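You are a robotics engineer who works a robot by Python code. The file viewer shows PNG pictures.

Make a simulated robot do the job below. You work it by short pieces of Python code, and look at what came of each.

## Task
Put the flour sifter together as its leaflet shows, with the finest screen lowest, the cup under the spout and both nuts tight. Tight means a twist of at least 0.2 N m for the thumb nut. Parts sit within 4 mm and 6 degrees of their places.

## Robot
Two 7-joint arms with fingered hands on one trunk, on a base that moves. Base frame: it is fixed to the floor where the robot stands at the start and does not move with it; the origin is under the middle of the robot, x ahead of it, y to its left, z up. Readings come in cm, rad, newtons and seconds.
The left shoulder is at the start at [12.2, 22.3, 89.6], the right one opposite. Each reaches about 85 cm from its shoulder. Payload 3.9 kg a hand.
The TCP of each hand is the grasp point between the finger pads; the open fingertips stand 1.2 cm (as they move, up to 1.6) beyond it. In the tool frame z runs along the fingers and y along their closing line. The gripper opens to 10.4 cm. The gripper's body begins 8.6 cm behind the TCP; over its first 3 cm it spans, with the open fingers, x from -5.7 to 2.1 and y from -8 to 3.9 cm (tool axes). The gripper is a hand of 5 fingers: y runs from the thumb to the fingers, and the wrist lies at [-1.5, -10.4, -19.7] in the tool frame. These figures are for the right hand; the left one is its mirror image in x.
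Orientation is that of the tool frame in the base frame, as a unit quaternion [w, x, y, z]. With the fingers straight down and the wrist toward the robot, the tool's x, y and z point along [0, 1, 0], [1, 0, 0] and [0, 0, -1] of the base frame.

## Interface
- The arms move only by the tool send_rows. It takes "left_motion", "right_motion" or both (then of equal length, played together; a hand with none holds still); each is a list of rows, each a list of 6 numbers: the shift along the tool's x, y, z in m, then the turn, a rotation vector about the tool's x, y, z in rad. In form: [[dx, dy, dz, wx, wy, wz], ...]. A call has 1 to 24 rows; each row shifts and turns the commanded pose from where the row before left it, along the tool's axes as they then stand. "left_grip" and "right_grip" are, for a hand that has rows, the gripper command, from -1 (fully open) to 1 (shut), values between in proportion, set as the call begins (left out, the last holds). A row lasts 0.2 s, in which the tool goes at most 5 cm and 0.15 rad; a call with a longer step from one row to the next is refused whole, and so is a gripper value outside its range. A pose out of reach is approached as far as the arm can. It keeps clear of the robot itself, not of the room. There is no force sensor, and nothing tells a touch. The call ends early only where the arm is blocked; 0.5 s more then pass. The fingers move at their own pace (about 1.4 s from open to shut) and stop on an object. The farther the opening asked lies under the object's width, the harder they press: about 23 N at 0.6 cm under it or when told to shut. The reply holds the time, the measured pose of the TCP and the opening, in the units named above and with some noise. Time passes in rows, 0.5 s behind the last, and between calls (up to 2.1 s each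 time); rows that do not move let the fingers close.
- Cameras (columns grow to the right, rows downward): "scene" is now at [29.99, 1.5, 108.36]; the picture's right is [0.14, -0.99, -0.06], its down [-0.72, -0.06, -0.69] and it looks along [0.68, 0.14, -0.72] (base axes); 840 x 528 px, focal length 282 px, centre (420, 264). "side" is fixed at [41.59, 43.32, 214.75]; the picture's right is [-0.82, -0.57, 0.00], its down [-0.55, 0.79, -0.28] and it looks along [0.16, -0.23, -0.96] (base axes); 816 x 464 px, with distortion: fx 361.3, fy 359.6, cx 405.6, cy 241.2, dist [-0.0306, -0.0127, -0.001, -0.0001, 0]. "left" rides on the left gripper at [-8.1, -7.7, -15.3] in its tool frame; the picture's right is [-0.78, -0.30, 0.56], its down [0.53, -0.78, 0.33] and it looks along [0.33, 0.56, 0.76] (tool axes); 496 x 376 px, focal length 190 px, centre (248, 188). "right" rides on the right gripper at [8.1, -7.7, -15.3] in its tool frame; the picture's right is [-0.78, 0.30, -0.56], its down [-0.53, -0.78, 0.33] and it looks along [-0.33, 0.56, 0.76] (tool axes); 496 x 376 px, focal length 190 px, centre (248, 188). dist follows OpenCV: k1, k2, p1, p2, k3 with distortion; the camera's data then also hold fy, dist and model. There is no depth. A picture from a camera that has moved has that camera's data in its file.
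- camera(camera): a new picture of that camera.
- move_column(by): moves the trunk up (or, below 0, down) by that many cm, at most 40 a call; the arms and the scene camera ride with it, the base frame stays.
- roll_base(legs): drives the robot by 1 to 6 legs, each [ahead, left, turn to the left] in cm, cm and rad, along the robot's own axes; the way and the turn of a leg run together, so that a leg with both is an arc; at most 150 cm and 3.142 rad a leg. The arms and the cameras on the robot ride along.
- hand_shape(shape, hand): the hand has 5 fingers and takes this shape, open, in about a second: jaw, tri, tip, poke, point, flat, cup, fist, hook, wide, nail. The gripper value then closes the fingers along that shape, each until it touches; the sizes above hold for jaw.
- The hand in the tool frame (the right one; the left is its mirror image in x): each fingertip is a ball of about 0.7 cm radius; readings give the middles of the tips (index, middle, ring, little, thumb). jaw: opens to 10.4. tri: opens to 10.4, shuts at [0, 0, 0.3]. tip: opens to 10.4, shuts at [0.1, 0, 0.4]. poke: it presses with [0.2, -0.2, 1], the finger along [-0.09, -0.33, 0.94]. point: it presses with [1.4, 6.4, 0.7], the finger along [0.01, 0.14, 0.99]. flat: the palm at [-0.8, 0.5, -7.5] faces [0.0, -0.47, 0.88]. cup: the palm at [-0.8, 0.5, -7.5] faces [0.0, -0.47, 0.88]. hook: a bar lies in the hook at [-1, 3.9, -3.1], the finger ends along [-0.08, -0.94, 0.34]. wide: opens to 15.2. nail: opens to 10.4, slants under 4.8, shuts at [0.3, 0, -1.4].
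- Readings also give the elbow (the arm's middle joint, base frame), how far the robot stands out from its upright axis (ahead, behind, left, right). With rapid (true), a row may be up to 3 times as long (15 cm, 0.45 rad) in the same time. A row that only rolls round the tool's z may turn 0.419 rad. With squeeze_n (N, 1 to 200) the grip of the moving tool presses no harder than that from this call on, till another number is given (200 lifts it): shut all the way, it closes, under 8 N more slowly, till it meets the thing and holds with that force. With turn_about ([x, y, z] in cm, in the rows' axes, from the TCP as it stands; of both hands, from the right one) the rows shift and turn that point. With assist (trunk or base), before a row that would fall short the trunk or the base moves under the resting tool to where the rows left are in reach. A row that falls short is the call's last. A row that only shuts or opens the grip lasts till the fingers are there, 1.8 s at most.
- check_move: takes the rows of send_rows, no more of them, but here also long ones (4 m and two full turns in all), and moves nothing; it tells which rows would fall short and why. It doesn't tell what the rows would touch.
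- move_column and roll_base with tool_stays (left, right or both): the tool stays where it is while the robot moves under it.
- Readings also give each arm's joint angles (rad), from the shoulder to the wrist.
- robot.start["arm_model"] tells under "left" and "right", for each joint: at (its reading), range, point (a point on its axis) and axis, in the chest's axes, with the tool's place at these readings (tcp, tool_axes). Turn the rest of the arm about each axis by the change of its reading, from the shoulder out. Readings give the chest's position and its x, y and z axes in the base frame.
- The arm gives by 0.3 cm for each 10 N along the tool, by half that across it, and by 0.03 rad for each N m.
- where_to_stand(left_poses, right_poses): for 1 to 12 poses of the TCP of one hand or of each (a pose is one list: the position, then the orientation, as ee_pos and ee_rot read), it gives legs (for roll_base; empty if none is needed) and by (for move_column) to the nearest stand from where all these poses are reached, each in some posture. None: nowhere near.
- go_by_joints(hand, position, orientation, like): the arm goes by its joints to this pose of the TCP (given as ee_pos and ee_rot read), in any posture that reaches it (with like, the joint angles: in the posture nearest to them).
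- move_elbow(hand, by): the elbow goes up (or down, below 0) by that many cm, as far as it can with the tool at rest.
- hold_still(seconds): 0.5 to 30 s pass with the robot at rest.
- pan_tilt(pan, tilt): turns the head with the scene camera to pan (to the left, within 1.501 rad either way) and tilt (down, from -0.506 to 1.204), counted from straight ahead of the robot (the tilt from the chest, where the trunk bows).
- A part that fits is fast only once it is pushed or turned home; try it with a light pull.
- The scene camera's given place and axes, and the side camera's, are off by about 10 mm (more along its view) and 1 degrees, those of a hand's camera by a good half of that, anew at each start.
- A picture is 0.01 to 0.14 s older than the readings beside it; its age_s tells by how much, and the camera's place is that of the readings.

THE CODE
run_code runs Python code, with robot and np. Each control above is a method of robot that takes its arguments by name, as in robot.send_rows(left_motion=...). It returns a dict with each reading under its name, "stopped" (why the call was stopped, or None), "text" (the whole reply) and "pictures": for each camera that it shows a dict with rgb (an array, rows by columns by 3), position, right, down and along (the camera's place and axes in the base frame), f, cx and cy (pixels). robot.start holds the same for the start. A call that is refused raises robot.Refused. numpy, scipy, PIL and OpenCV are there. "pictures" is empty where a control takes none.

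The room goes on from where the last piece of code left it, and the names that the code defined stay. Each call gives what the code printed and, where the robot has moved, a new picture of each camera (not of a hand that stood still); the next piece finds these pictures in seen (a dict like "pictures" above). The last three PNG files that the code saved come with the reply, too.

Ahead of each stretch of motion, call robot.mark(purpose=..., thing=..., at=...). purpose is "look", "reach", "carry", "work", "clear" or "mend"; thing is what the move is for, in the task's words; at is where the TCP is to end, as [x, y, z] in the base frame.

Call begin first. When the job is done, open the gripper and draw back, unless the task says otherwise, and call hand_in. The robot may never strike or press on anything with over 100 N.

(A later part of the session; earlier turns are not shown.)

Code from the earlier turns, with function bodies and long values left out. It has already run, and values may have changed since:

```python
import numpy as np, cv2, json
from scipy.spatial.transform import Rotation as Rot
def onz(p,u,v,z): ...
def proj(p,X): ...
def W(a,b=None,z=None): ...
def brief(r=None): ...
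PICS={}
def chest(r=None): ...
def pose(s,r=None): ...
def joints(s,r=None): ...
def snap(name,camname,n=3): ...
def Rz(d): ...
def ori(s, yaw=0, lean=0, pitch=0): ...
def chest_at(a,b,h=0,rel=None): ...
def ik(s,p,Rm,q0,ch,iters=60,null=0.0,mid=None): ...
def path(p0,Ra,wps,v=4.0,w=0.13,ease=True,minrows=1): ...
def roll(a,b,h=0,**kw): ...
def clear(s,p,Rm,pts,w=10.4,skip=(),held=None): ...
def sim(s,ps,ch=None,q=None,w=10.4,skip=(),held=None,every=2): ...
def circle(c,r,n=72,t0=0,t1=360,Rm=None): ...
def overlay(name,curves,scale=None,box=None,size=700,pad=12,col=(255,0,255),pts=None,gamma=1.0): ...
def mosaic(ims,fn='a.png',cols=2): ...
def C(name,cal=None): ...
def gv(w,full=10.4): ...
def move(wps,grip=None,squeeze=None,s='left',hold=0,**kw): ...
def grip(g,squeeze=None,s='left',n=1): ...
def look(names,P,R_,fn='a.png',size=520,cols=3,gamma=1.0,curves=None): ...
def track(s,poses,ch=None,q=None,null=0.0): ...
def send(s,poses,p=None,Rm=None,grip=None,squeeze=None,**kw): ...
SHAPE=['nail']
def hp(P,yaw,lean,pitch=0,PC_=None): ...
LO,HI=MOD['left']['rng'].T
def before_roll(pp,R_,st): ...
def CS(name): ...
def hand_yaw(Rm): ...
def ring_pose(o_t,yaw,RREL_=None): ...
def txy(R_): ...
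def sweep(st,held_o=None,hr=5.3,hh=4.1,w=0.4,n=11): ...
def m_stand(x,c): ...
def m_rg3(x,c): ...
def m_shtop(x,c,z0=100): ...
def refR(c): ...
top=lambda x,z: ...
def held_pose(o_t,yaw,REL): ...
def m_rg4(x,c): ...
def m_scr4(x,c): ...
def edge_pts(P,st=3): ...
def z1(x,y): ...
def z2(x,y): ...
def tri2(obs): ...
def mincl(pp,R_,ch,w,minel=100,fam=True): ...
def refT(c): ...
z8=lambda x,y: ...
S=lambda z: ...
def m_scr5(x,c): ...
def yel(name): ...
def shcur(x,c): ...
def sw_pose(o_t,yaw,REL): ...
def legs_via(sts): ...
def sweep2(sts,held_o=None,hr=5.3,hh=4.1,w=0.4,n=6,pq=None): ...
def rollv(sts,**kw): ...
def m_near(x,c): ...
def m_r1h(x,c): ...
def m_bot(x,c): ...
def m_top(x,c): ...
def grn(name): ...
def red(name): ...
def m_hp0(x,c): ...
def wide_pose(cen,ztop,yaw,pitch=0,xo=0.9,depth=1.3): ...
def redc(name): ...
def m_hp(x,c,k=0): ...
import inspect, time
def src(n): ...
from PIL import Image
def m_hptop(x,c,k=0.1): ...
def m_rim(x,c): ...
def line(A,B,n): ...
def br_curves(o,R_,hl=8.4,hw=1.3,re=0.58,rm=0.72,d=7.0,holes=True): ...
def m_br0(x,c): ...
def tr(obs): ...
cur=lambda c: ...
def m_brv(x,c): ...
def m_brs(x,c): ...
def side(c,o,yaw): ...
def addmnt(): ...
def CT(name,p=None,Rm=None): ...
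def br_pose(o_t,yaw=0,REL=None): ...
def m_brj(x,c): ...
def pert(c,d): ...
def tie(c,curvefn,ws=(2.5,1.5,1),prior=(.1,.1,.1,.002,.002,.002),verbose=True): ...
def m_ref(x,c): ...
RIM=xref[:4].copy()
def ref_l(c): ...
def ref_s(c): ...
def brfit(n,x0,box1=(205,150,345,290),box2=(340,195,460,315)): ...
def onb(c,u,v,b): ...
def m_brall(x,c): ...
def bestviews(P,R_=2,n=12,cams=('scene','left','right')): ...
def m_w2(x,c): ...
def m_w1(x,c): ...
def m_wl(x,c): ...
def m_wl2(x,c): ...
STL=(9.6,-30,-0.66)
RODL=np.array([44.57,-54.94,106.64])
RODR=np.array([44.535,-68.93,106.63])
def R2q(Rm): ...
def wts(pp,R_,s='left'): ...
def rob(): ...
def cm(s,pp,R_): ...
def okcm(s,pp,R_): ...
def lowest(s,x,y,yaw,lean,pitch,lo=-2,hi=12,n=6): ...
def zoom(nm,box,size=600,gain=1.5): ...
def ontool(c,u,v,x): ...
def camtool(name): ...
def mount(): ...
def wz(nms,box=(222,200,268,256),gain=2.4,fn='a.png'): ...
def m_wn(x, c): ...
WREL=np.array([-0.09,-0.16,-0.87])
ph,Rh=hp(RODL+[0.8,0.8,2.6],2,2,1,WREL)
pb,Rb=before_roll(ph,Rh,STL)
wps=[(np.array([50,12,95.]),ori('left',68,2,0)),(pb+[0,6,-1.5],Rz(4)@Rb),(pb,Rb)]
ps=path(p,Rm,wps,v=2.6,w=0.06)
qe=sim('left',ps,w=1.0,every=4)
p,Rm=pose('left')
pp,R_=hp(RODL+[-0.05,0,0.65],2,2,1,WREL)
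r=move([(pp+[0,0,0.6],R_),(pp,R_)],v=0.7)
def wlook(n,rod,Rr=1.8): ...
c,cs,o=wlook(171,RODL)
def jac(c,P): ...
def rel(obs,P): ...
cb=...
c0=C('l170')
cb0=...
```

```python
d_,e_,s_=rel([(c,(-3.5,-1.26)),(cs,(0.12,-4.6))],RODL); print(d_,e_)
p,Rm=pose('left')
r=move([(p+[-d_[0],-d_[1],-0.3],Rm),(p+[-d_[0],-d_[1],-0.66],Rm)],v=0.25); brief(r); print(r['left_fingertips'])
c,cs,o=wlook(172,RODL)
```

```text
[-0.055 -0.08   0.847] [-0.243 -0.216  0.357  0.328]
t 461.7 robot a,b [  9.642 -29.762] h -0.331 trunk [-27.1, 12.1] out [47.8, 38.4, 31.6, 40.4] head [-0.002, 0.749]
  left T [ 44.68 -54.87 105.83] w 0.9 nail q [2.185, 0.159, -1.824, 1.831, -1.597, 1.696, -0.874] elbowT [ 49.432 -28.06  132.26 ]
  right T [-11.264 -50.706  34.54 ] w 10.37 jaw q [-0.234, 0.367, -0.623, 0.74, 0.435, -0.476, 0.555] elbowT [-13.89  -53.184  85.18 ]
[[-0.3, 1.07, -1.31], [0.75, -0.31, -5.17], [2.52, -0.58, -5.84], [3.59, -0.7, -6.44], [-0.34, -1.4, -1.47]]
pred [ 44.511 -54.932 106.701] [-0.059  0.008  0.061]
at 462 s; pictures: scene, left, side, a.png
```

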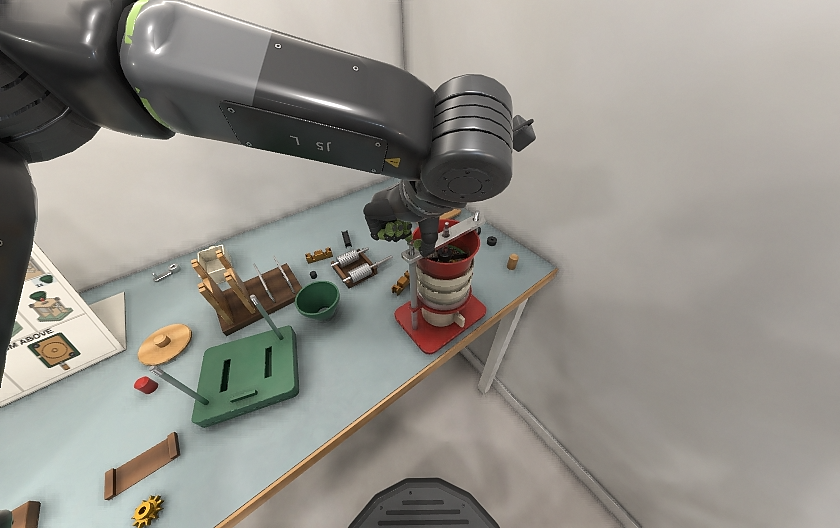

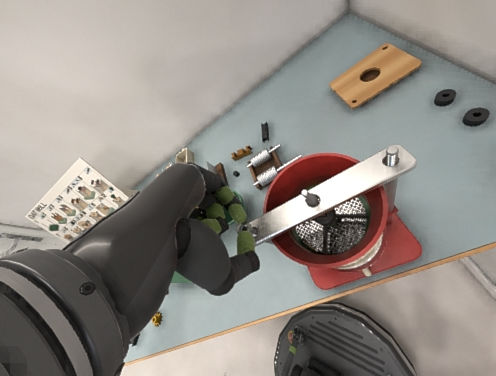

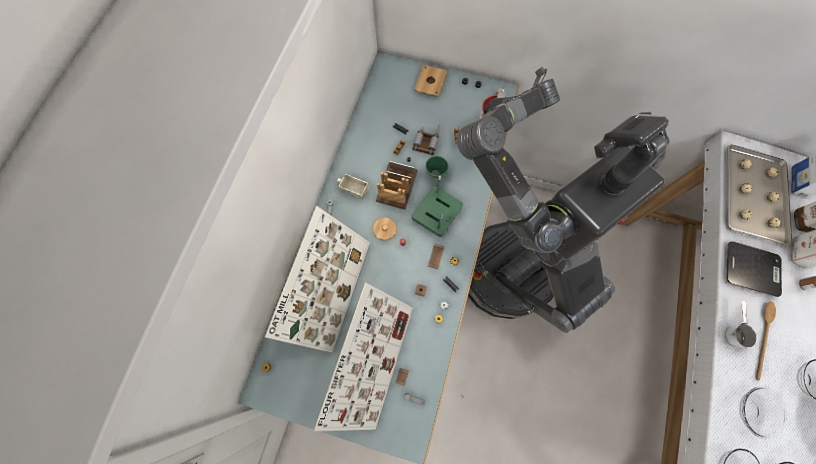

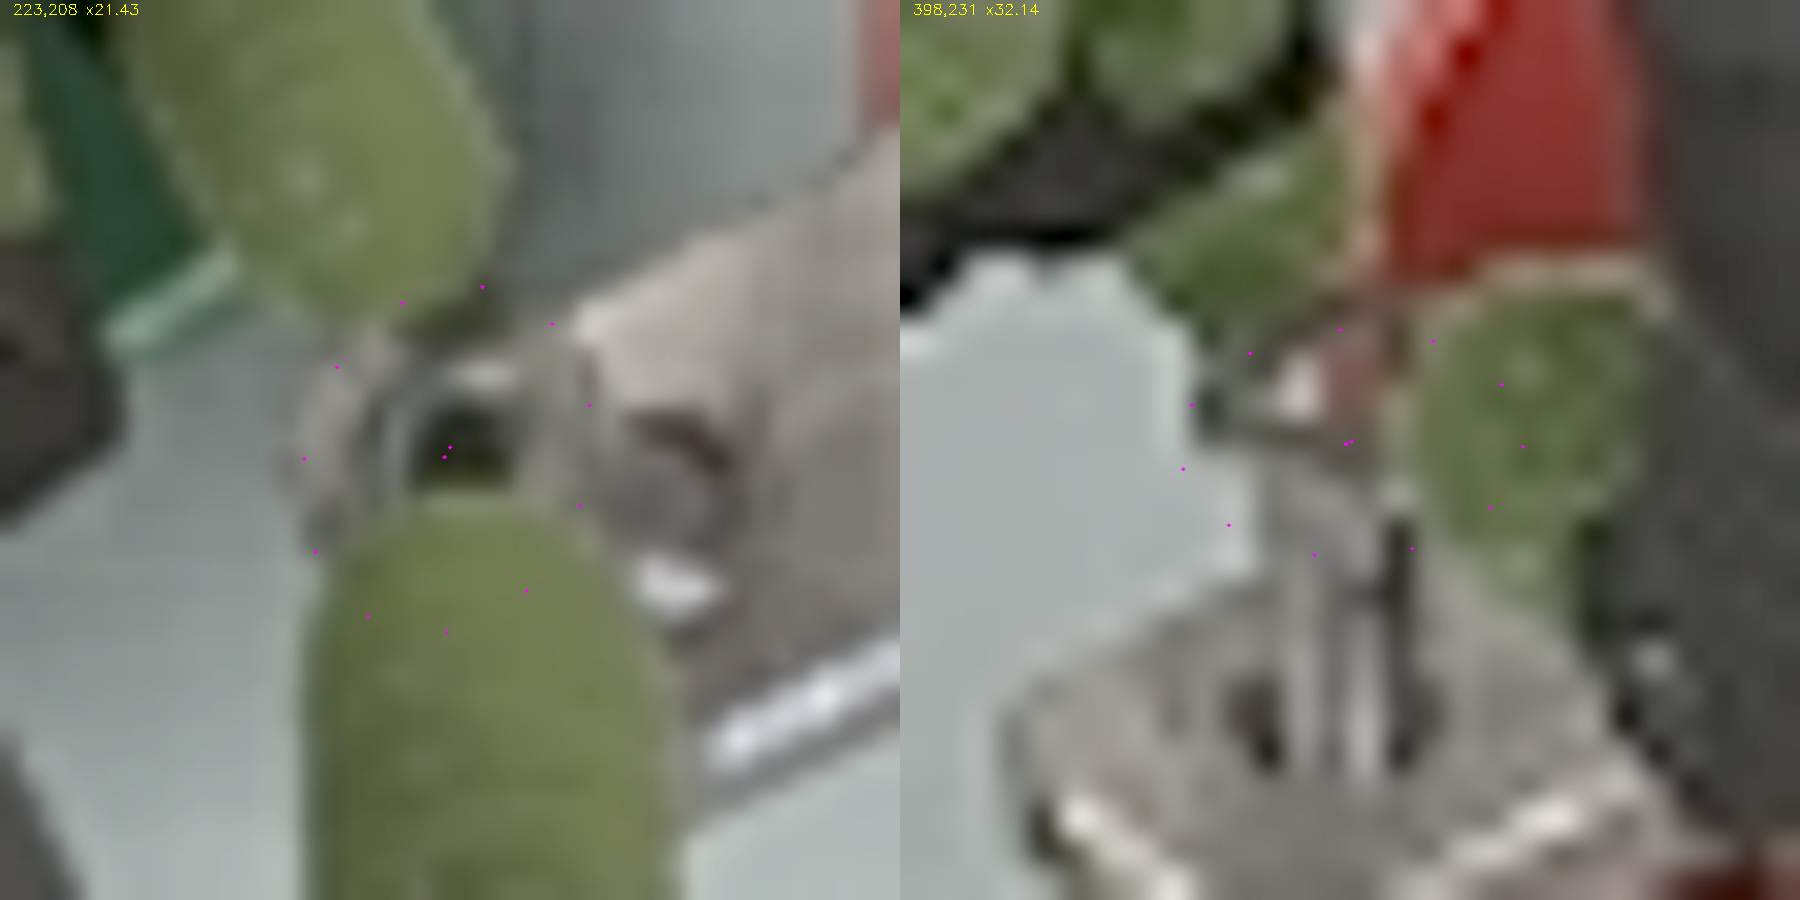

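```python
p,Rm=pose('left')
r=move([(p+[0.01,0.05,-0.2],Rm),(p+[0.01,0.05,-0.6],Rm)],v=0.2); brief(r); print(r['left_fingertips'])
c,cs,o=wlook(173,RODL)
```

```text
t 463.0 robot a,b [  9.642 -29.762] h -0.331 trunk [-27.1, 12.1] out [47.8, 38.4, 31.7, 40.4] head [-0.002, 0.749]
  left T [ 44.768 -54.857 105.25 ] w 0.9 nail q [2.175, 0.161, -1.833, 1.84, -1.607, 1.689, -0.866] elbowT [ 49.782 -27.765 131.73 ]
  right T [-11.264 -50.706  34.54 ] w 10.37 jaw q [-0.234, 0.367, -0.623, 0.74, 0.435, -0.476, 0.555] elbowT [-13.89  -53.184  85.18 ]
[[-0.3, 1.07, -1.31], [0.75, -0.31, -5.17], [2.52, -0.58, -5.84], [3.59, -0.7, -6.44], [-0.34, -1.4, -1.47]]
pred [ 44.599 -54.919 106.121] [ 0.029  0.021 -0.519]
at 463 s; pictures: scene, left, side, a.png
```

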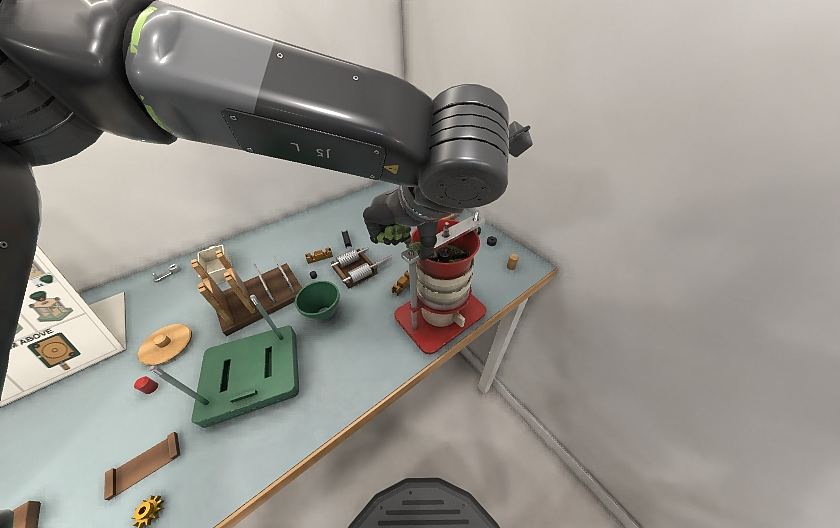

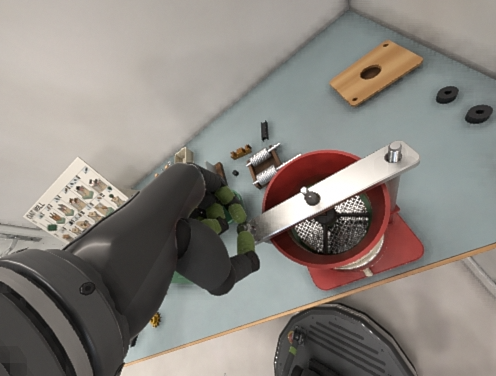

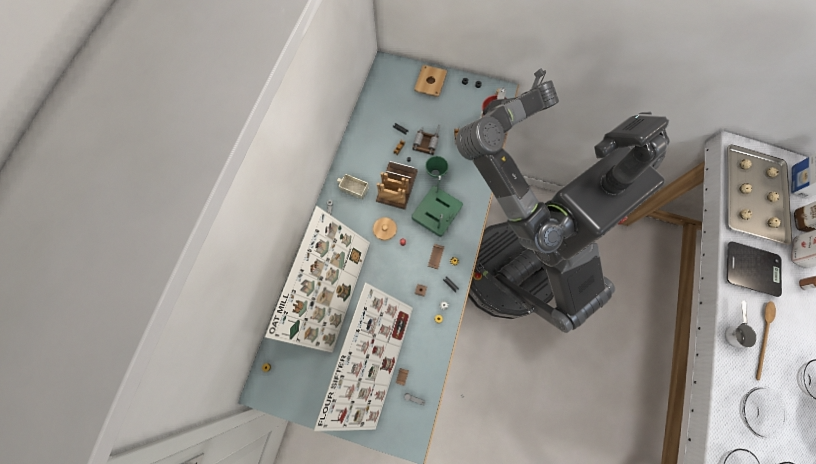

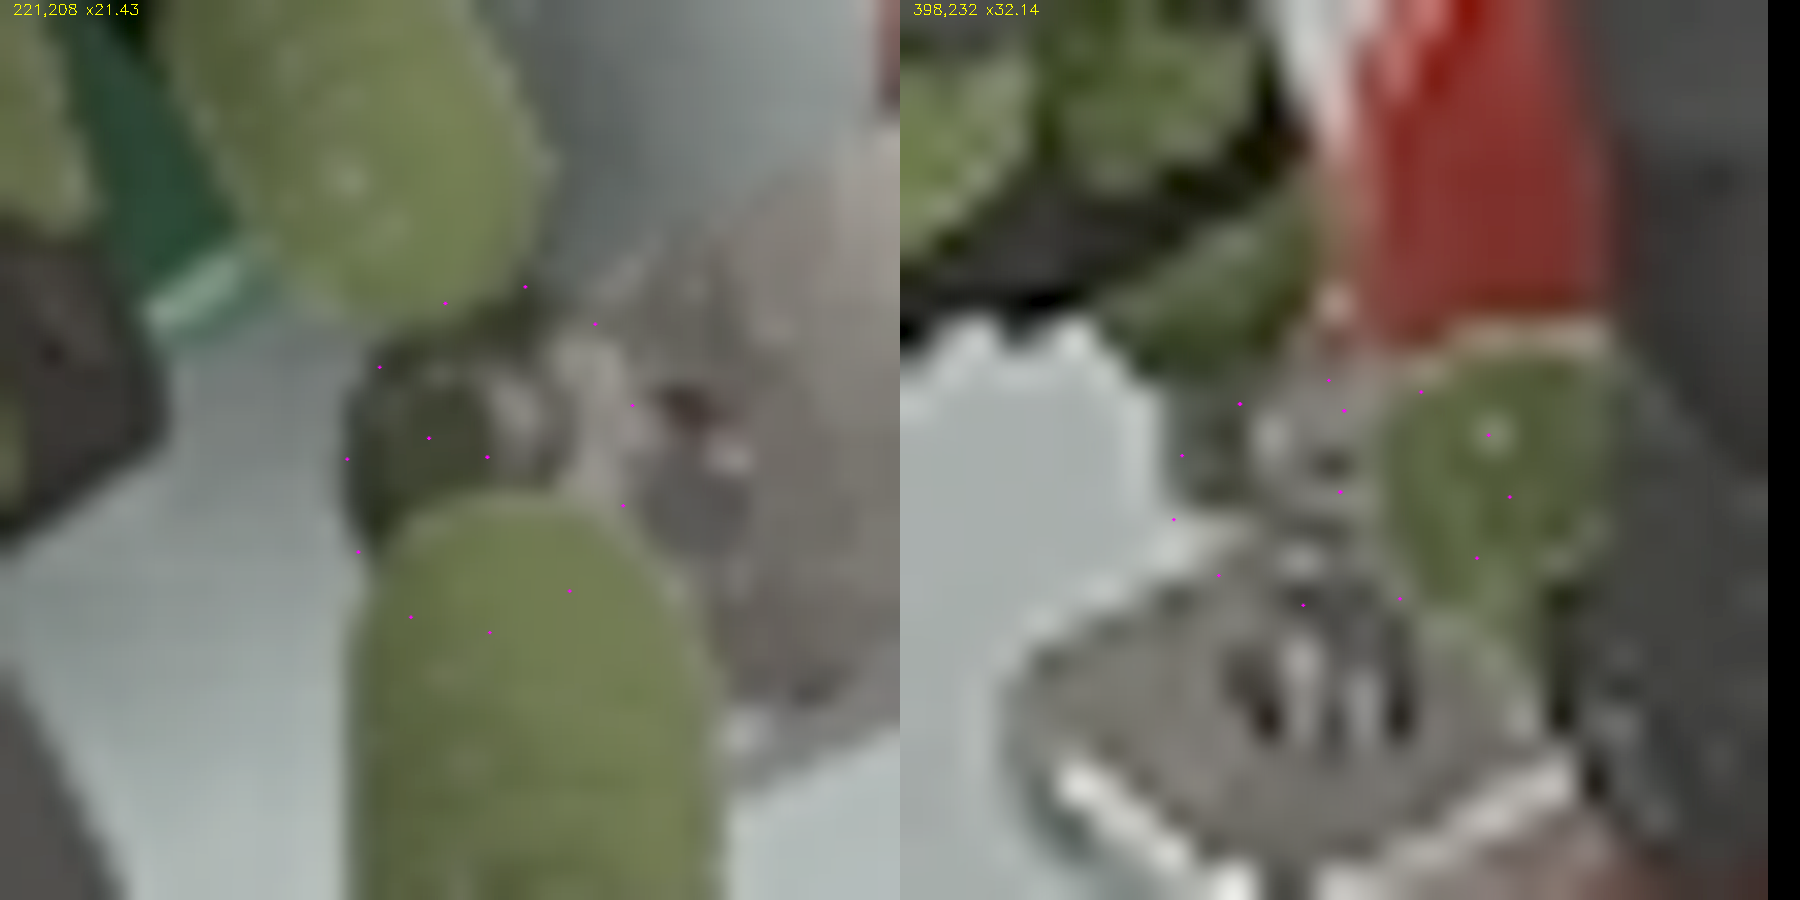

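```python
p,Rm=pose('left')
r=move([(p+[-0.02,0,-1.05],Rm)],v=0.3); brief(r); print(r['left_fingertips'])
c,cs,o=wlook(174,RODL)
```

```text
t 464.3 robot a,b [  9.642 -29.762] h -0.331 trunk [-27.1, 12.1] out [47.8, 38.4, 31.6, 40.4] head [-0.002, 0.749]
  left T [ 44.781 -54.788 104.17 ] w 0.9 nail q [2.157, 0.155, -1.845, 1.848, -1.625, 1.679, -0.846] elbowT [ 49.486 -28.183 131.56 ]
  right T [-11.264 -50.706  34.54 ] w 10.37 jaw q [-0.234, 0.367, -0.623, 0.742, 0.435, -0.476, 0.555] elbowT [-13.89  -53.184  85.18 ]
[[-0.3, 1.07, -1.31], [0.75, -0.31, -5.17], [2.52, -0.58, -5.84], [3.59, -0.7, -6.44], [-0.34, -1.4, -1.47]]
pred [ 44.612 -54.849 105.041] [ 0.042  0.091 -1.599]
at 464 s; pictures: scene, left, side, a.png
```

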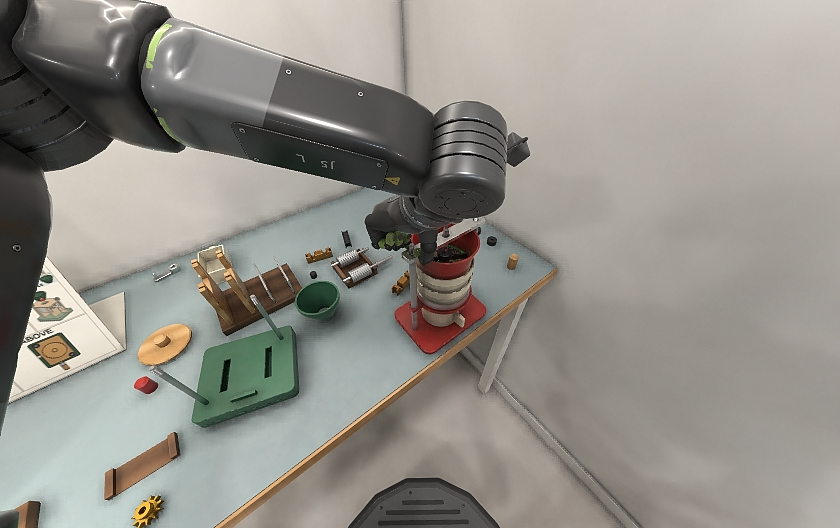

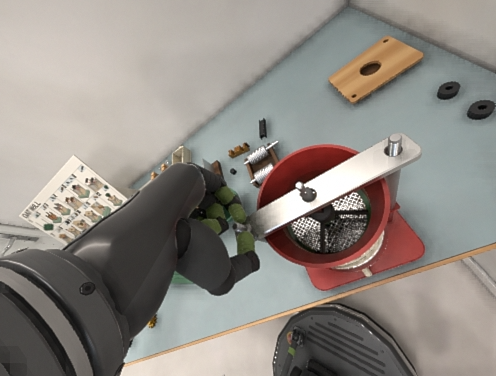

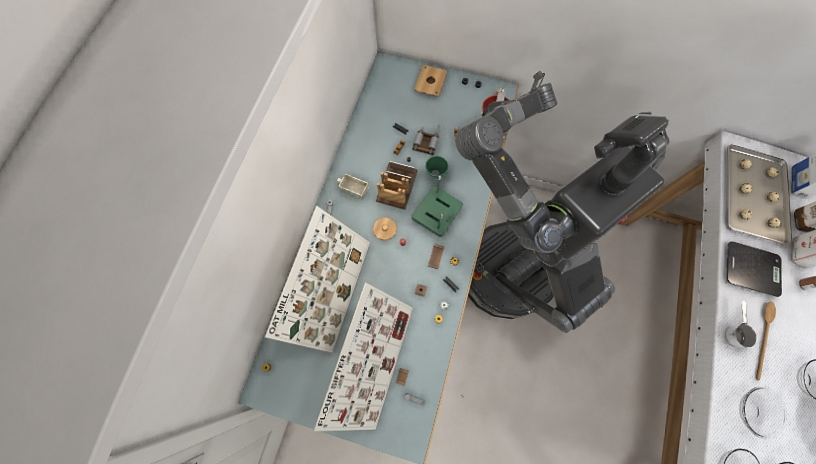

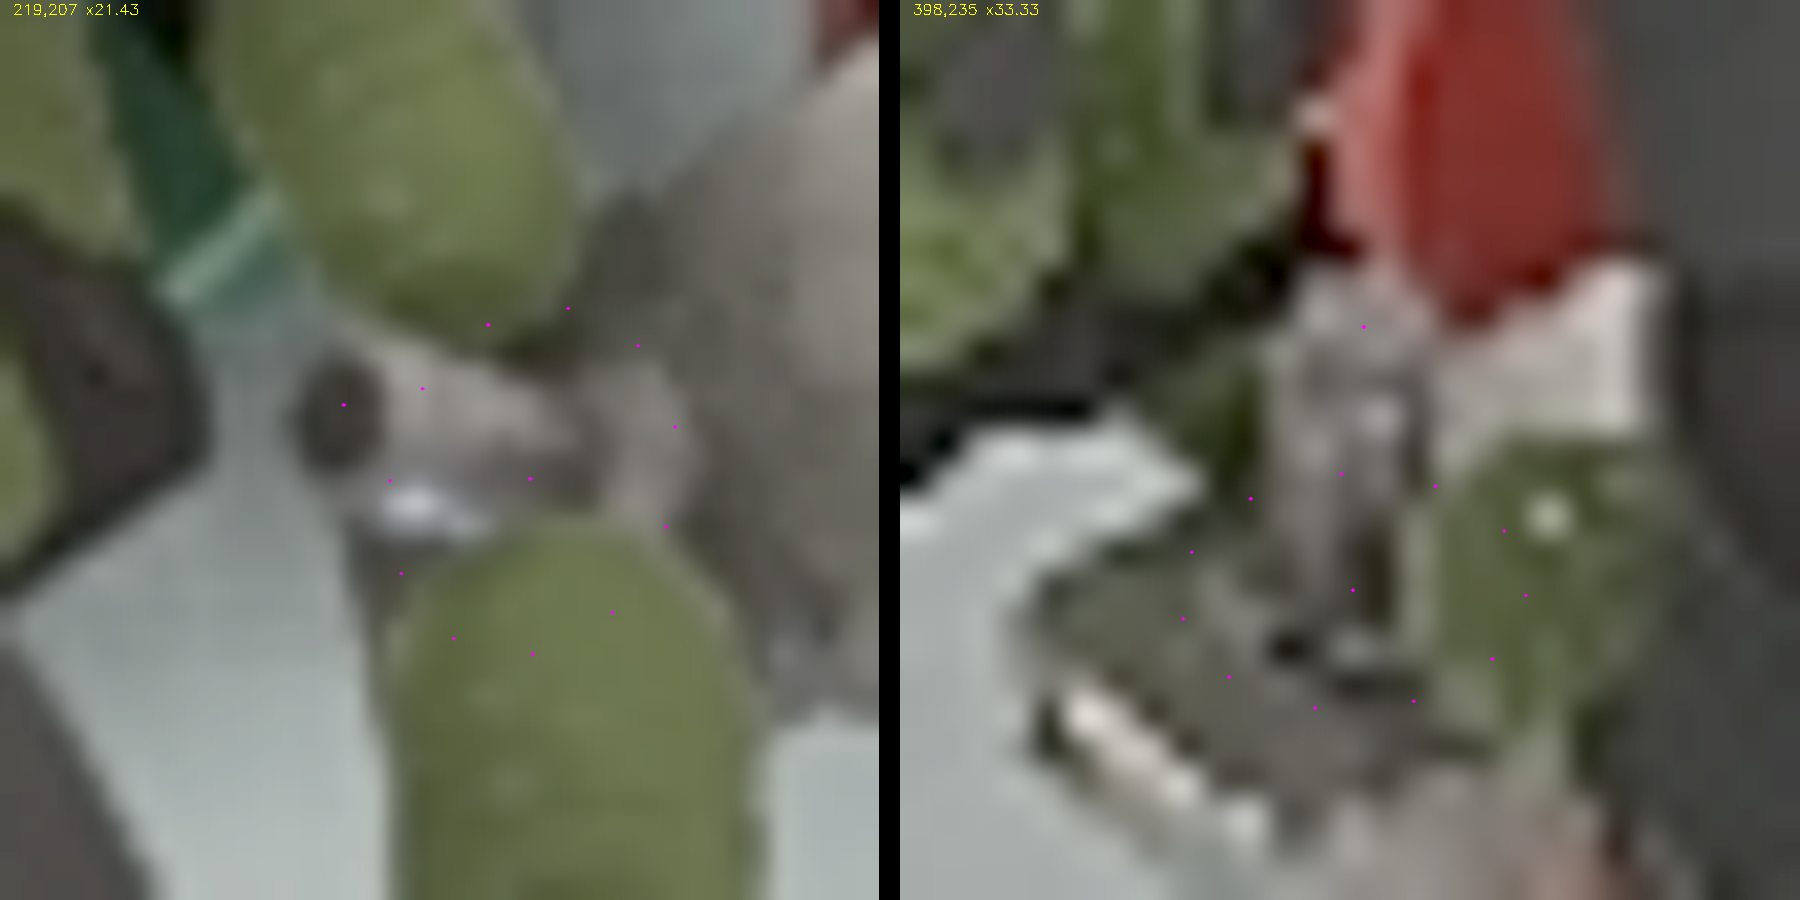

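```python
p,Rm=pose('left')
robot.mark(purpose='clear',thing='washer',at=W(*(p+[0,0,6])).tolist())
r=grip(gv(2.2))
r=move([(p+[0,0.1,2.5],Rm),(p+[0,1.0,6],Rm)],v=1.8); brief(r); addmnt()
snap('l175','left',6); snap('s175','scene',6)
look([CT('l175'),CS('s175')],[44.57,-54.94,105.3],2.2,size=900,cols=2,gamma=0.8,curves=lambda c:[circle(np.array([44.57,-54.94,104.97]),0.8,12)])
```

```text
width 2.11 [[-0.22, 1.78, -1.29], [0.77, -0.48, -4.69], [2.5, -0.71, -5.55], [3.71, -0.84, -6.27], [-0.25, -1.89, -1.47]]
t 467.1 robot a,b [  9.642 -29.762] h -0.331 trunk [-27.1, 12.1] out [47.6, 38.4, 32.5, 40.4] head [-0.002, 0.749]
  left T [ 44.746 -53.817 110.03 ] w 2.11 nail q [2.248, 0.199, -1.765, 1.822, -1.539, 1.751, -0.935] elbowT [ 49.225 -26.21  134.01 ]
  right T [-11.261 -50.697  34.54 ] w 10.37 jaw q [-0.234, 0.367, -0.623, 0.74, 0.435, -0.476, 0.555] elbowT [-13.89  -53.184  85.18 ]
at 467 s; pictures: scene, left, side, a.png
```

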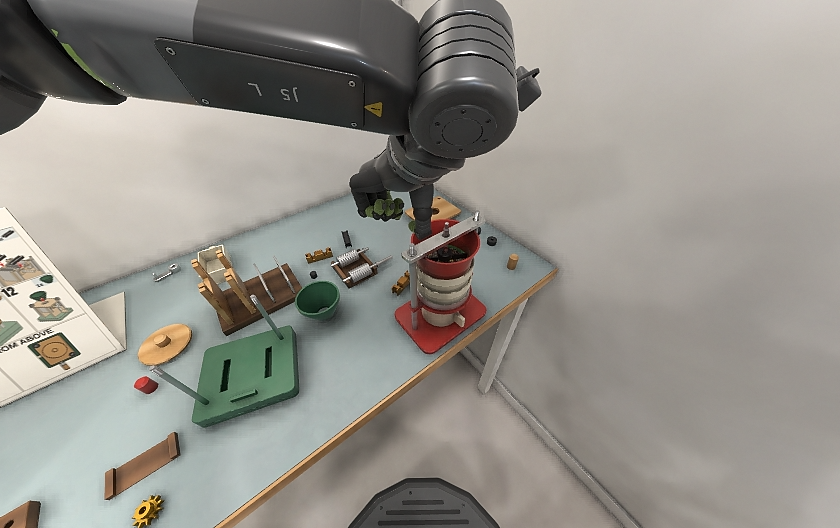

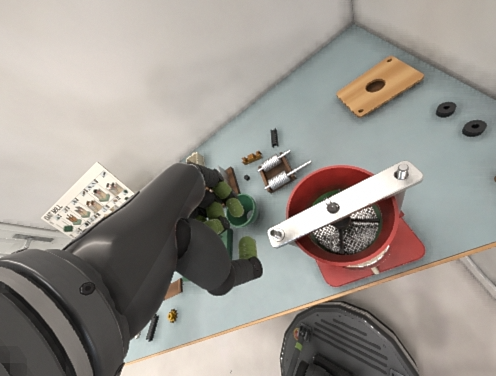

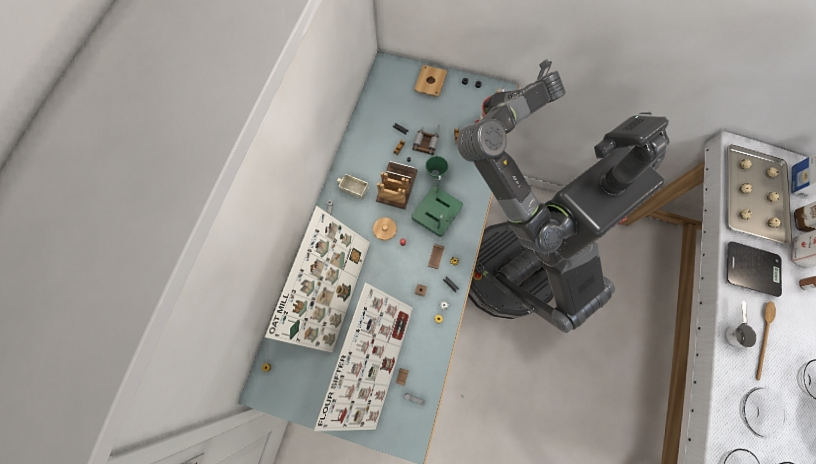

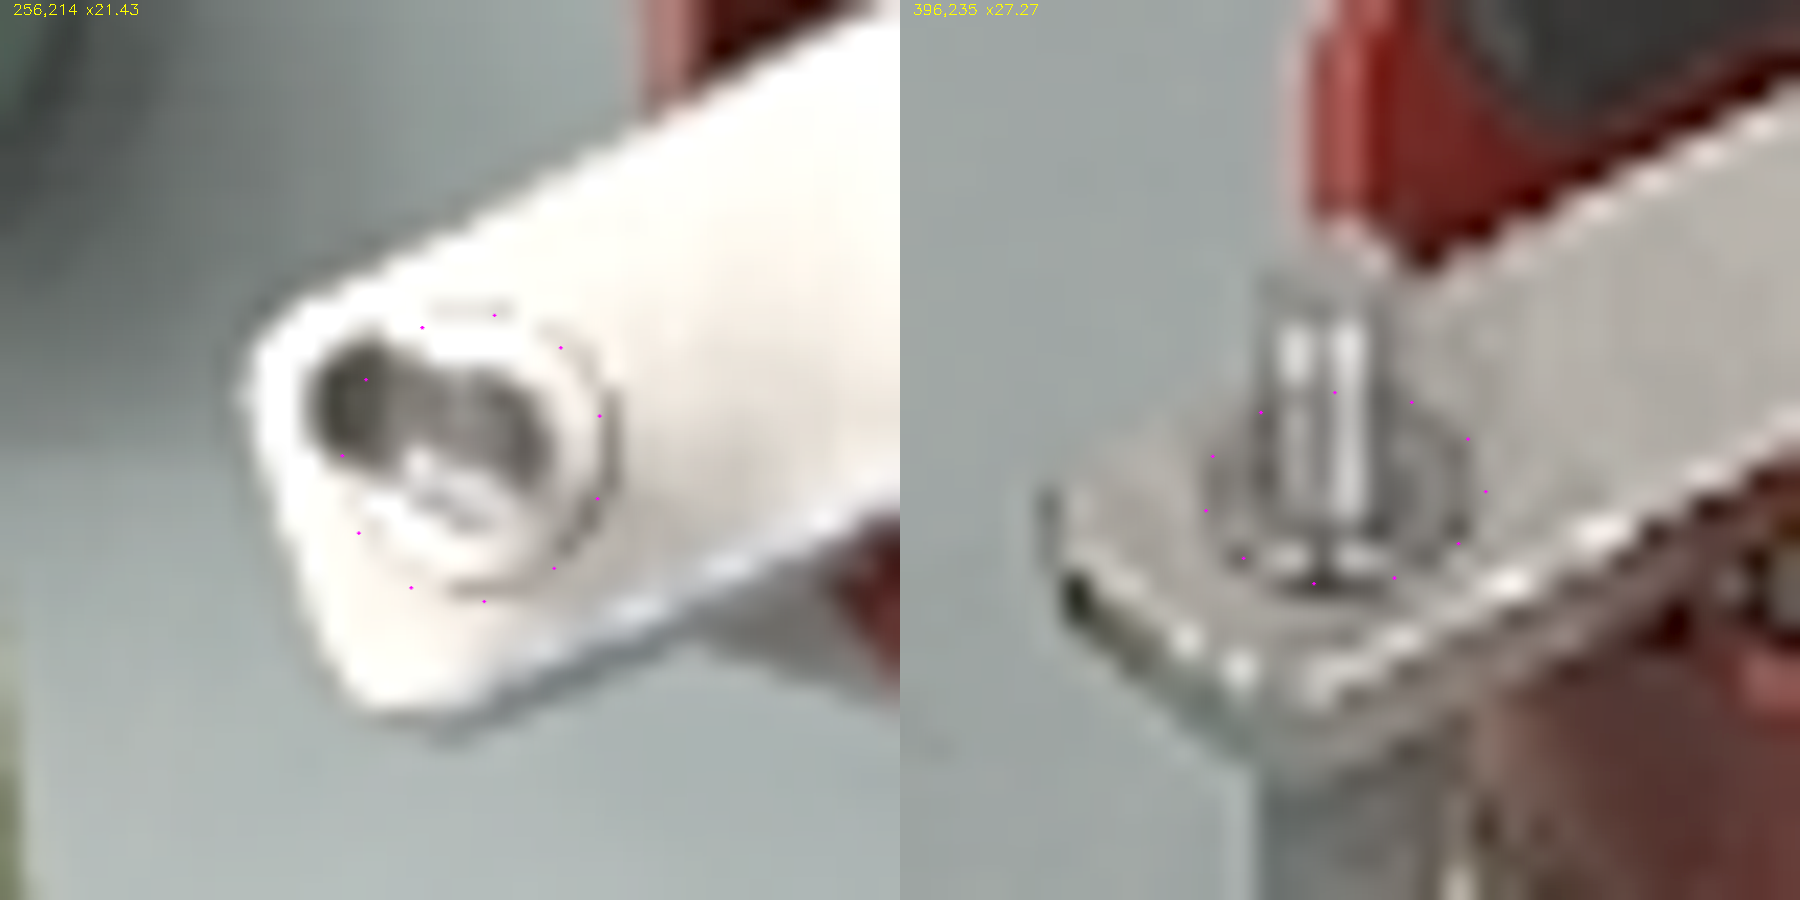

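```python
snap('d175','side',6); cd=C('d175')
Image.fromarray(PICS['d175']['rgb']).crop((420,100,816,464)).resize((1188,1092),Image.LANCZOS).save('a.png')
print('foot',onz(cd,623,218,0))
for z in (10,20,60,70,76,82,90): print(z,onz(cd,705,145,z).round(0),onz(cd,700,440,z).round(0),'bar',onz(cd,684,230,z).round(0),onz(cd,668,450,z).round(0))
t0=time.time()
for x,y,yaw in [(21,35,60),(22,35.5,58),(23,33,55),(20,36,75),(22,33,75),(24,32,75)]:
    print(x,y,yaw,[lowest('left',x,y,yaw,0,pt,lo=0,hi=6,n=6) for pt in (0,-6)],round(time.time()-t0))
```

```text
foot [-57.79  -88.226   0.   ]
10 [-102. -152.   10.] [-109.   31.   10.] bar [-91. -86.  10.] [-92.  40.  10.]
20 [ -94. -143.   20.] [-101.   31.   20.] bar [-83. -80.  20.] [-85.  39.  20.]
60 [ -64. -108.   60.] [-69.  30.  60.] bar [-55. -58.  60.] [-56.  37.  60.]
70 [-56. -99.  70.] [-61.  30.  70.] bar [-48. -52.  70.] [-49.  36.  70.]
76 [-52. -93.  76.] [-56.  30.  76.] bar [-44. -49.  76.] [-45.  36.  76.]
82 [-47. -88.  82.] [-52.  30.  82.] bar [-40. -46.  82.] [-41.  36.  82.]
90 [-41. -81.  90.] [-45.  30.  90.] bar [-34. -41.  90.] [-35.  35.  90.]
21 35 60 [(2.53, -25.0), (1.69, -25.0)] 14
22 35.5 58 [(2.53, -25.0), (1.78, -25.0)] 27
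23 33 55 [None, (1.59, -25.0)] 34
20 36 75 [(2.44, -25.0), (1.69, -25.0)] 48
22 33 75 [None, (1.59, -25.0)] 55
24 32 75 [None, (1.69, -25.0)] 63
at 467 s; pictures: scene, side, a.png
```

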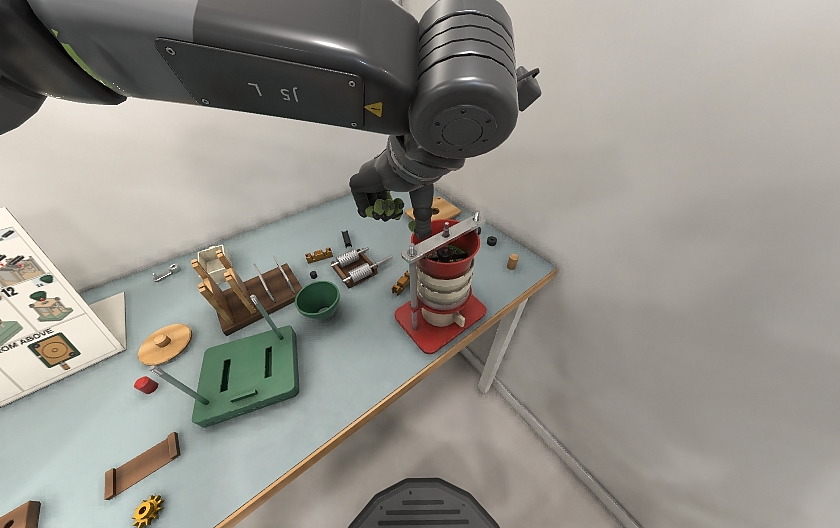

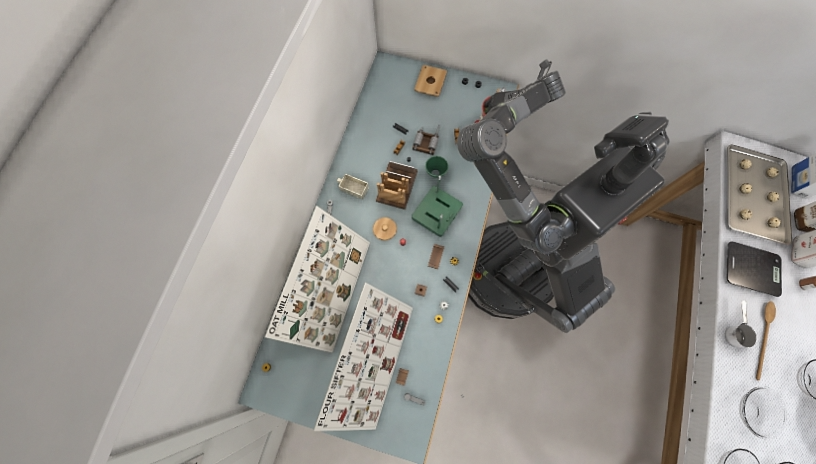

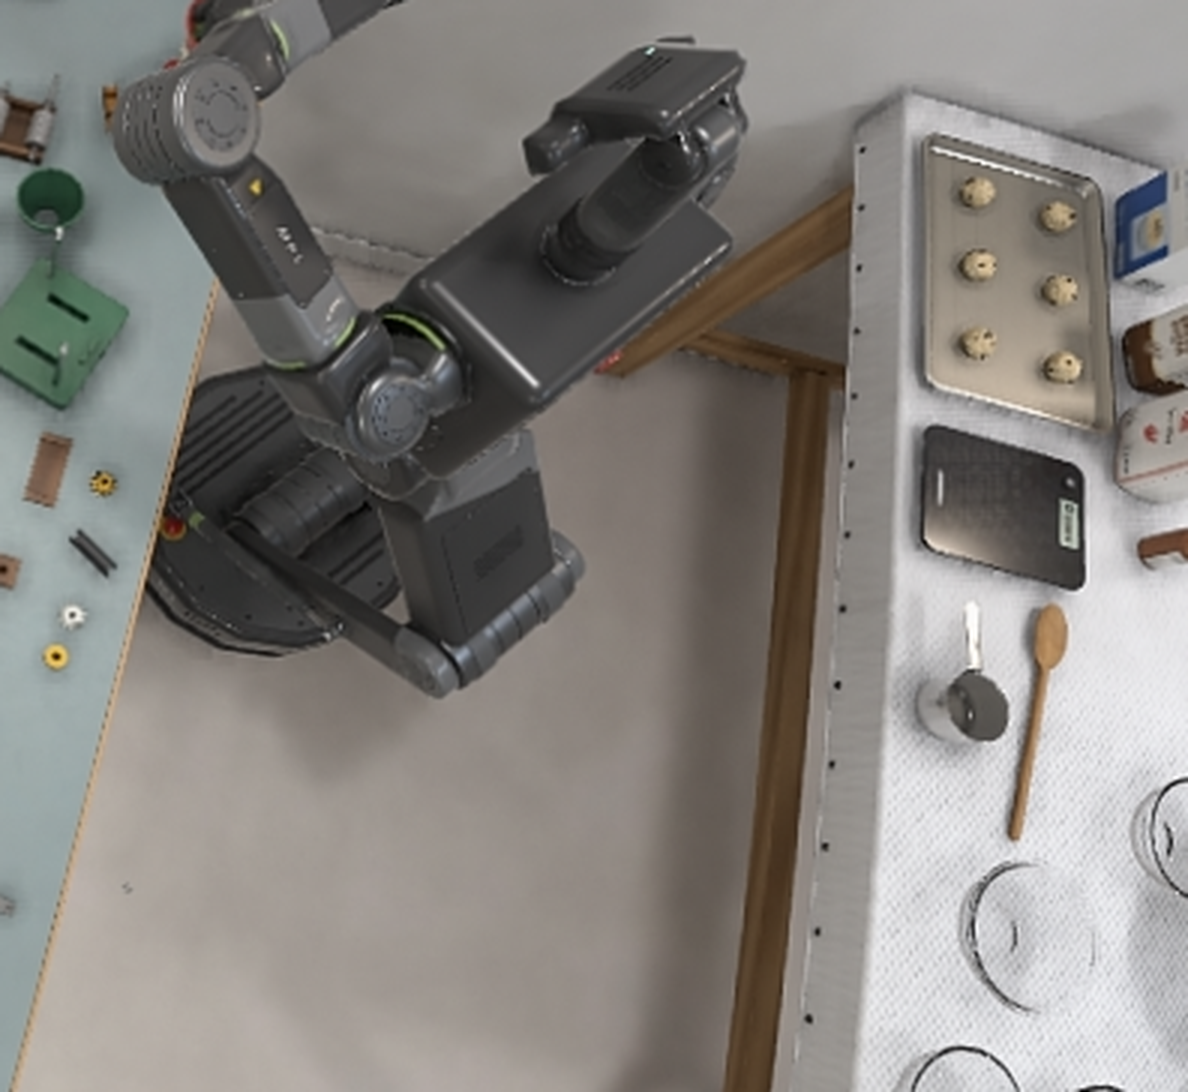

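```python
STF=(2.2,4.1,0.15)
def rob_at(st): return np.array([st[0],st[1],0.]),Rz(np.degrees(st[2]))
def RyT(deg): return Rot.from_rotvec([0,np.radians(deg),0]).as_matrix()
oF,ZF=rob_at(STF)
chF=chest_at(*STF); chLow=(oF+ZF@np.array([12.7,0,84.6]),ZF@RyT(29.5))
SHAPE[0]='nail'
sweep2([STF],w=2.2)
p,Rm=pose('left'); c0=chest(); D=chF[1]@c0[1].T; p1=chF[0]+D@(p-c0[0]); R1_=D@Rm; print(p1,hand_yaw(R1_))
F=lambda x,y,z,yaw,pitch=0,lean=0:(oF+ZF@np.array([x,y,z],float),ZF@ori('left',yaw,lean,pitch))
for wps in ([F(40,30,106,55),F(28,46,92,68),F(22,42,68,75),F(20,39,44,75)],[F(42,30,104,55),F(30,44,85,68),F(24,41,62,75),F(20,39,44,75)]):
    ps=path(p1,R1_,wps,v=4.5); tk=track('left',ps,chF,joints('left'))
    for (pp,R_),(q_,e,pts) in list(zip(ps,tk))[::2]+[(ps[-1],tk[-1])]:
        print(pp.round(0),q_.round(2),'ERR%.3f'%e if e>2e-3 else '','el',pts[3].round(0),'wr',pts[5].round(0),'%.1f %s-%s'%clear('left',pp,R_,pts,2.2)[0])
    qh=tk[-1][0]; print()
# trunk down with the tool riding
q=qh
for t in np.linspace(0,1,6)[1:]:
    ch=(oF+ZF@np.array([-1.5+14.2*t**2,0,115.5-30.9*t]),ZF@RyT(3+26.5*t**2)); pp,R_=F(20,39,44-27.1*t,75); q,e,pts=ik('left',pp,R_,q,ch); print(q.round(2),round(e,3),(ZF.T@(pts[3]-oF)).round(0))
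for z in (10,5,2,1,0,-0.7):
    pp,R_=F(20,36,z,75); q,e,pts=ik('left',pp,R_,q,chLow); print(z,q.round(2),round(e,3),(ZF.T@(pts[3]-oF)).round(0))
```

```text
(10,-23,-0.49) leg 73 tcp [ 49. -41. 110.] 13.3 thumb-bridge
(10,-16,-0.33) leg 78 tcp [ 51. -27. 110.] 13.6 index-grodR
(8,-9,-0.17) leg 73 tcp [ 51. -14. 110.] 12.6 thumb-grodL
(6,-2,-0.01) leg 68 tcp [ 48.  -0. 110.] 20.8 thumb-grodL
(2,4,0.15) leg 65 tcp [ 44.  13. 110.] 21.7 index-leafA
[ 43.896  12.606 110.03 ] 48.03143129245748
[ 44.  15. 110.] [ 2.25  0.26 -1.78  1.86 -1.55  1.75 -0.95]  el [ 26.  37. 134.] wr [ 35.   9. 130.] 21.9 index-leafA
[ 42.  24. 109.] [ 2.27  0.51 -1.85  2.   -1.59  1.76 -0.99]  el [ 23.  44. 133.] wr [ 35.  17. 129.] 22.9 index-leafA
[ 40.  32. 108.] [ 2.29  0.73 -1.92  2.11 -1.65  1.77 -1.04]  el [ 18.  50. 131.] wr [ 33.  24. 128.] 24.3 index-leafA
[ 38.  39. 106.] [ 2.31  0.94 -1.99  2.19 -1.73  1.8  -1.1 ]  el [ 14.  54. 128.] wr [ 32.  30. 126.] 22.0 index-crankO
[ 34.  45. 104.] [ 2.33  1.19 -2.07  2.28 -1.86  1.82 -1.16]  el [  8.  58. 124.] wr [ 28.  36. 123.] 20.6 index-crankO
[28. 51. 99.] [ 2.34  1.52 -2.17  2.39 -2.08  1.84 -1.29]  el [ -1.  59. 117.] wr [ 23.  41. 119.] 20.8 thumb-crankO
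[24. 54. 93.] [ 2.25  1.78 -2.25  2.44 -2.32  1.8  -1.36]  el [ -7.  58. 111.] wr [ 20.  44. 113.] 19.9 palmI-table
[21. 53. 86.] [ 2.14  1.82 -2.44  2.45 -2.53  1.68 -1.2 ]  el [ -9.  58. 111.] wr [ 18.  43. 106.] 16.8 palmI-table
[19. 51. 78.] [ 1.82  1.57 -2.57  2.38 -2.7   1.51 -0.75]  el [ -2.  59. 114.] wr [16. 41. 98.] 13.1 cam-table
[18. 49. 70.] [ 1.47  1.23 -2.57  2.21 -2.77  1.41 -0.3 ]  el [  8.  58. 112.] wr [15. 39. 90.] 9.5 cam-table
[17. 48. 62.] [ 1.21  0.99 -2.52  1.98 -2.79  1.33 -0.07]  el [ 14.  56. 106.] wr [14. 38. 82.] 9.3 cam-table
[16. 47. 54.] [ 0.99  0.79 -2.47  1.69 -2.79  1.23  0.04]  el [ 16.  52. 100.] wr [14. 37. 74.] 10.0 cam-table
[16. 46. 46.] [ 0.78  0.6  -2.42  1.32 -2.75  1.08  0.07]  el [16. 47. 94.] wr [14. 36. 66.] 10.3 cam-table
[16. 46. 44.] [ 0.73  0.56 -2.41  1.22 -2.73  1.04  0.06]  el [15. 45. 92.] wr [13. 35. 64.] 10.3 cam-table

[ 44.  15. 110.] [ 2.25  0.27 -1.79  1.85 -1.55  1.75 -0.95]  el [ 26.  37. 134.] wr [ 35.   9. 130.] 21.8 index-leafA
[ 43.  25. 109.] [ 2.26  0.51 -1.86  1.99 -1.61  1.75 -1.  ]  el [ 23.  45. 132.] wr [ 35.  17. 129.] 22.2 index-leafA
[ 42.  32. 107.] [ 2.26  0.73 -1.94  2.08 -1.69  1.75 -1.06]  el [ 19.  50. 130.] wr [ 35.  24. 127.] 22.8 index-leafA
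[ 40.  39. 105.] [ 2.26  0.92 -2.02  2.14 -1.78  1.74 -1.1 ]  el [ 15.  54. 128.] wr [ 34.  30. 124.] 20.0 index-crankO
[ 37.  44. 101.] [ 2.25  1.1  -2.11  2.22 -1.91  1.74 -1.11]  el [ 10.  57. 124.] wr [ 31.  35. 121.] 17.2 index-crankO
[32. 49. 95.] [ 2.21  1.35 -2.23  2.33 -2.12  1.71 -1.12]  el [  4.  59. 119.] wr [ 27.  39. 115.] 15.4 thumb-crankO
[27. 52. 88.] [ 2.1   1.54 -2.36  2.37 -2.37  1.64 -1.09]  el [ -1.  59. 115.] wr [ 23.  42. 108.] 14.1 palmI-table
[24. 52. 81.] [ 1.94  1.5  -2.51  2.33 -2.55  1.51 -0.87]  el [ -0.  59. 115.] wr [ 20.  42. 101.] 11.5 palmI-table
[22. 51. 74.] [ 1.66  1.28 -2.56  2.22 -2.67  1.4  -0.51]  el [  7.  59. 114.] wr [19. 41. 93.] 7.8 cam-table
[21. 49. 66.] [ 1.37  1.04 -2.54  2.04 -2.72  1.33 -0.2 ]  el [ 13.  56. 109.] wr [18. 39. 85.] 6.1 cam-table
[19. 48. 58.] [ 1.12  0.85 -2.49  1.8  -2.74  1.25 -0.04]  el [ 16.  53. 103.] wr [16. 37. 77.] 7.6 cam-table
[17. 46. 50.] [ 0.9   0.68 -2.45  1.5  -2.75  1.14  0.05]  el [17. 49. 97.] wr [15. 36. 69.] 9.2 cam-table
[16. 46. 44.] [ 0.74  0.55 -2.42  1.22 -2.73  1.03  0.07]  el [15. 45. 92.] wr [13. 35. 64.] 10.3 cam-table
[16. 46. 44.] [ 0.74  0.55 -2.42  1.22 -2.73  1.03  0.07]  el [15. 45. 92.] wr [13. 35. 64.] 10.3 cam-table

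[ 0.77  0.58 -2.42  1.29 -2.75  1.07  0.08] 0.0 [20. 39. 87.]
[ 0.83  0.62 -2.42  1.36 -2.79  1.11  0.11] 0.0 [21. 40. 81.]
[ 0.9   0.66 -2.42  1.45 -2.85  1.18  0.16] 0.0 [23. 41. 74.]
[ 1.05  0.63 -2.57  1.53 -2.86  1.23  0.32] 0.0 [27. 41. 68.]
[ 1.15  0.63 -2.57  1.59 -2.86  1.32  0.37] 0.049 [31. 41. 60.]
10 [ 0.99  0.47 -2.51  1.27 -2.85  1.19  0.37] 0.0 [28. 36. 56.]
5 [ 0.86  0.36 -2.48  0.93 -2.8   1.02  0.32] 0.0 [25. 33. 53.]
2 [ 0.74  0.26 -2.46  0.63 -2.75  0.88  0.26] 0.0 [22. 30. 51.]
1 [ 0.69  0.22 -2.45  0.48 -2.72  0.81  0.22] 0.0 [20. 28. 51.]
0 [ 0.57  0.12 -2.41  0.16 -2.66  0.66  0.1 ] 0.0 [16. 25. 50.]
-0.7 [ 0.57  0.1  -2.54  0.14 -2.53  0.64  0.12] 0.024 [16. 25. 50.]
at 467 s; pictures: none, as the robot has not moved
```

```python
res=[]; q0=joints('left')
for yaw in (35,45):
  for m1 in ((38,34,104),(34,40,106)):
    for m2 in ((28,52,88),(24,56,88),(22,58,92),(30,48,92)):
        for m3 in ((24,48,66),(20,52,66)):
            wps=[F(*m1,40),F(*m2,yaw),F(*m3,yaw),F(24,38,44,yaw)]
            ps=path(p1,R1_,wps,v=4.6); tk=track('left',ps,chF,q0); Q=np.array([t[0] for t in tk]); mg=np.minimum(Q-LO,HI-Q).min(0)
            cl=min(clear('left',pp,R_,t[2],2.2)[0] for (pp,R_),t in zip(ps,tk))
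            res.append((mg.min(),mg.argmin()+1,yaw,m1,m2,m3,len(ps),'%.1f %s-%s'%cl,Q[-1].round(2)))
res.sort(key=lambda r:-r[0])
for r_ in res[:10]: print(r_)
for x,y,yaw in [(24,33.5,45),(25,33,45),(26,32.5,35),(25,34,35)]:
    print(x,y,yaw,[lowest('left',x,y,yaw,0,pt,lo=0,hi=6,n=6) for pt in (0,-6)])
```

```text
(np.float64(0.0), np.int64(2), 35, (38, 34, 104), (28, 52, 88), (24, 48, 66), 26, '12.7 palmI-table', array([ 2.72,  2.57, -2.57,  1.47, -2.31,  1.07, -3.  ]))
(np.float64(0.0), np.int64(1), 35, (38, 34, 104), (28, 52, 88), (20, 52, 66), 27, '12.7 palmI-table', array([ 2.97,  2.57, -2.57,  0.47, -2.13,  0.86, -3.  ]))
(np.float64(0.0), np.int64(2), 35, (38, 34, 104), (24, 56, 88), (24, 48, 66), 29, '12.7 palmI-table', array([ 2.72,  2.57, -2.57,  1.45, -2.3 ,  1.05, -3.  ]))
(np.float64(0.0), np.int64(1), 35, (38, 34, 104), (24, 56, 88), (20, 52, 66), 28, '12.7 palmI-table', array([ 2.97,  2.57, -2.57,  0.63, -2.1 ,  0.92, -3.  ]))
(np.float64(0.0), np.int64(2), 35, (38, 34, 104), (22, 58, 92), (24, 48, 66), 31, '12.7 palmI-table', array([ 2.72,  2.57, -2.57,  1.46, -2.3 ,  1.06, -3.  ]))
(np.float64(0.0), np.int64(1), 35, (38, 34, 104), (22, 58, 92), (20, 52, 66), 31, '12.7 palmI-table', array([ 2.97,  2.57, -2.57,  0.66, -2.1 ,  0.93, -3.  ]))
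(np.float64(0.0), np.int64(3), 35, (38, 34, 104), (30, 48, 92), (24, 48, 66), 25, '12.7 palmI-table', array([-0.28,  0.1 ,  0.33,  1.15, -2.86,  0.24, -3.  ]))
(np.float64(0.0), np.int64(1), 35, (38, 34, 104), (30, 48, 92), (20, 52, 66), 27, '12.7 palmI-table', array([ 2.97,  2.57, -2.57,  0.34, -2.16,  0.8 , -3.  ]))
(np.float64(0.0), np.int64(2), 35, (34, 40, 106), (28, 52, 88), (24, 48, 66), 28, '12.7 palmI-table', array([ 2.72,  2.57, -2.57,  1.46, -2.31,  1.06, -3.  ]))
(np.float64(0.0), np.int64(1), 35, (34, 40, 106), (28, 52, 88), (20, 52, 66), 29, '12.7 palmI-table', array([ 2.97,  2.57, -2.57,  0.41, -2.15,  0.84, -3.  ]))
24 33.5 45 [(2.53, -25.0), (1.78, -25.0)]
25 33 45 [(2.53, -25.0), (1.78, -25.0)]
26 32.5 35 [(2.62, -25.0), (1.88, -25.0)]
25 34 35 [(2.81, -25.0), (2.06, -25.0)]
at 467 s; pictures: scene, side
```

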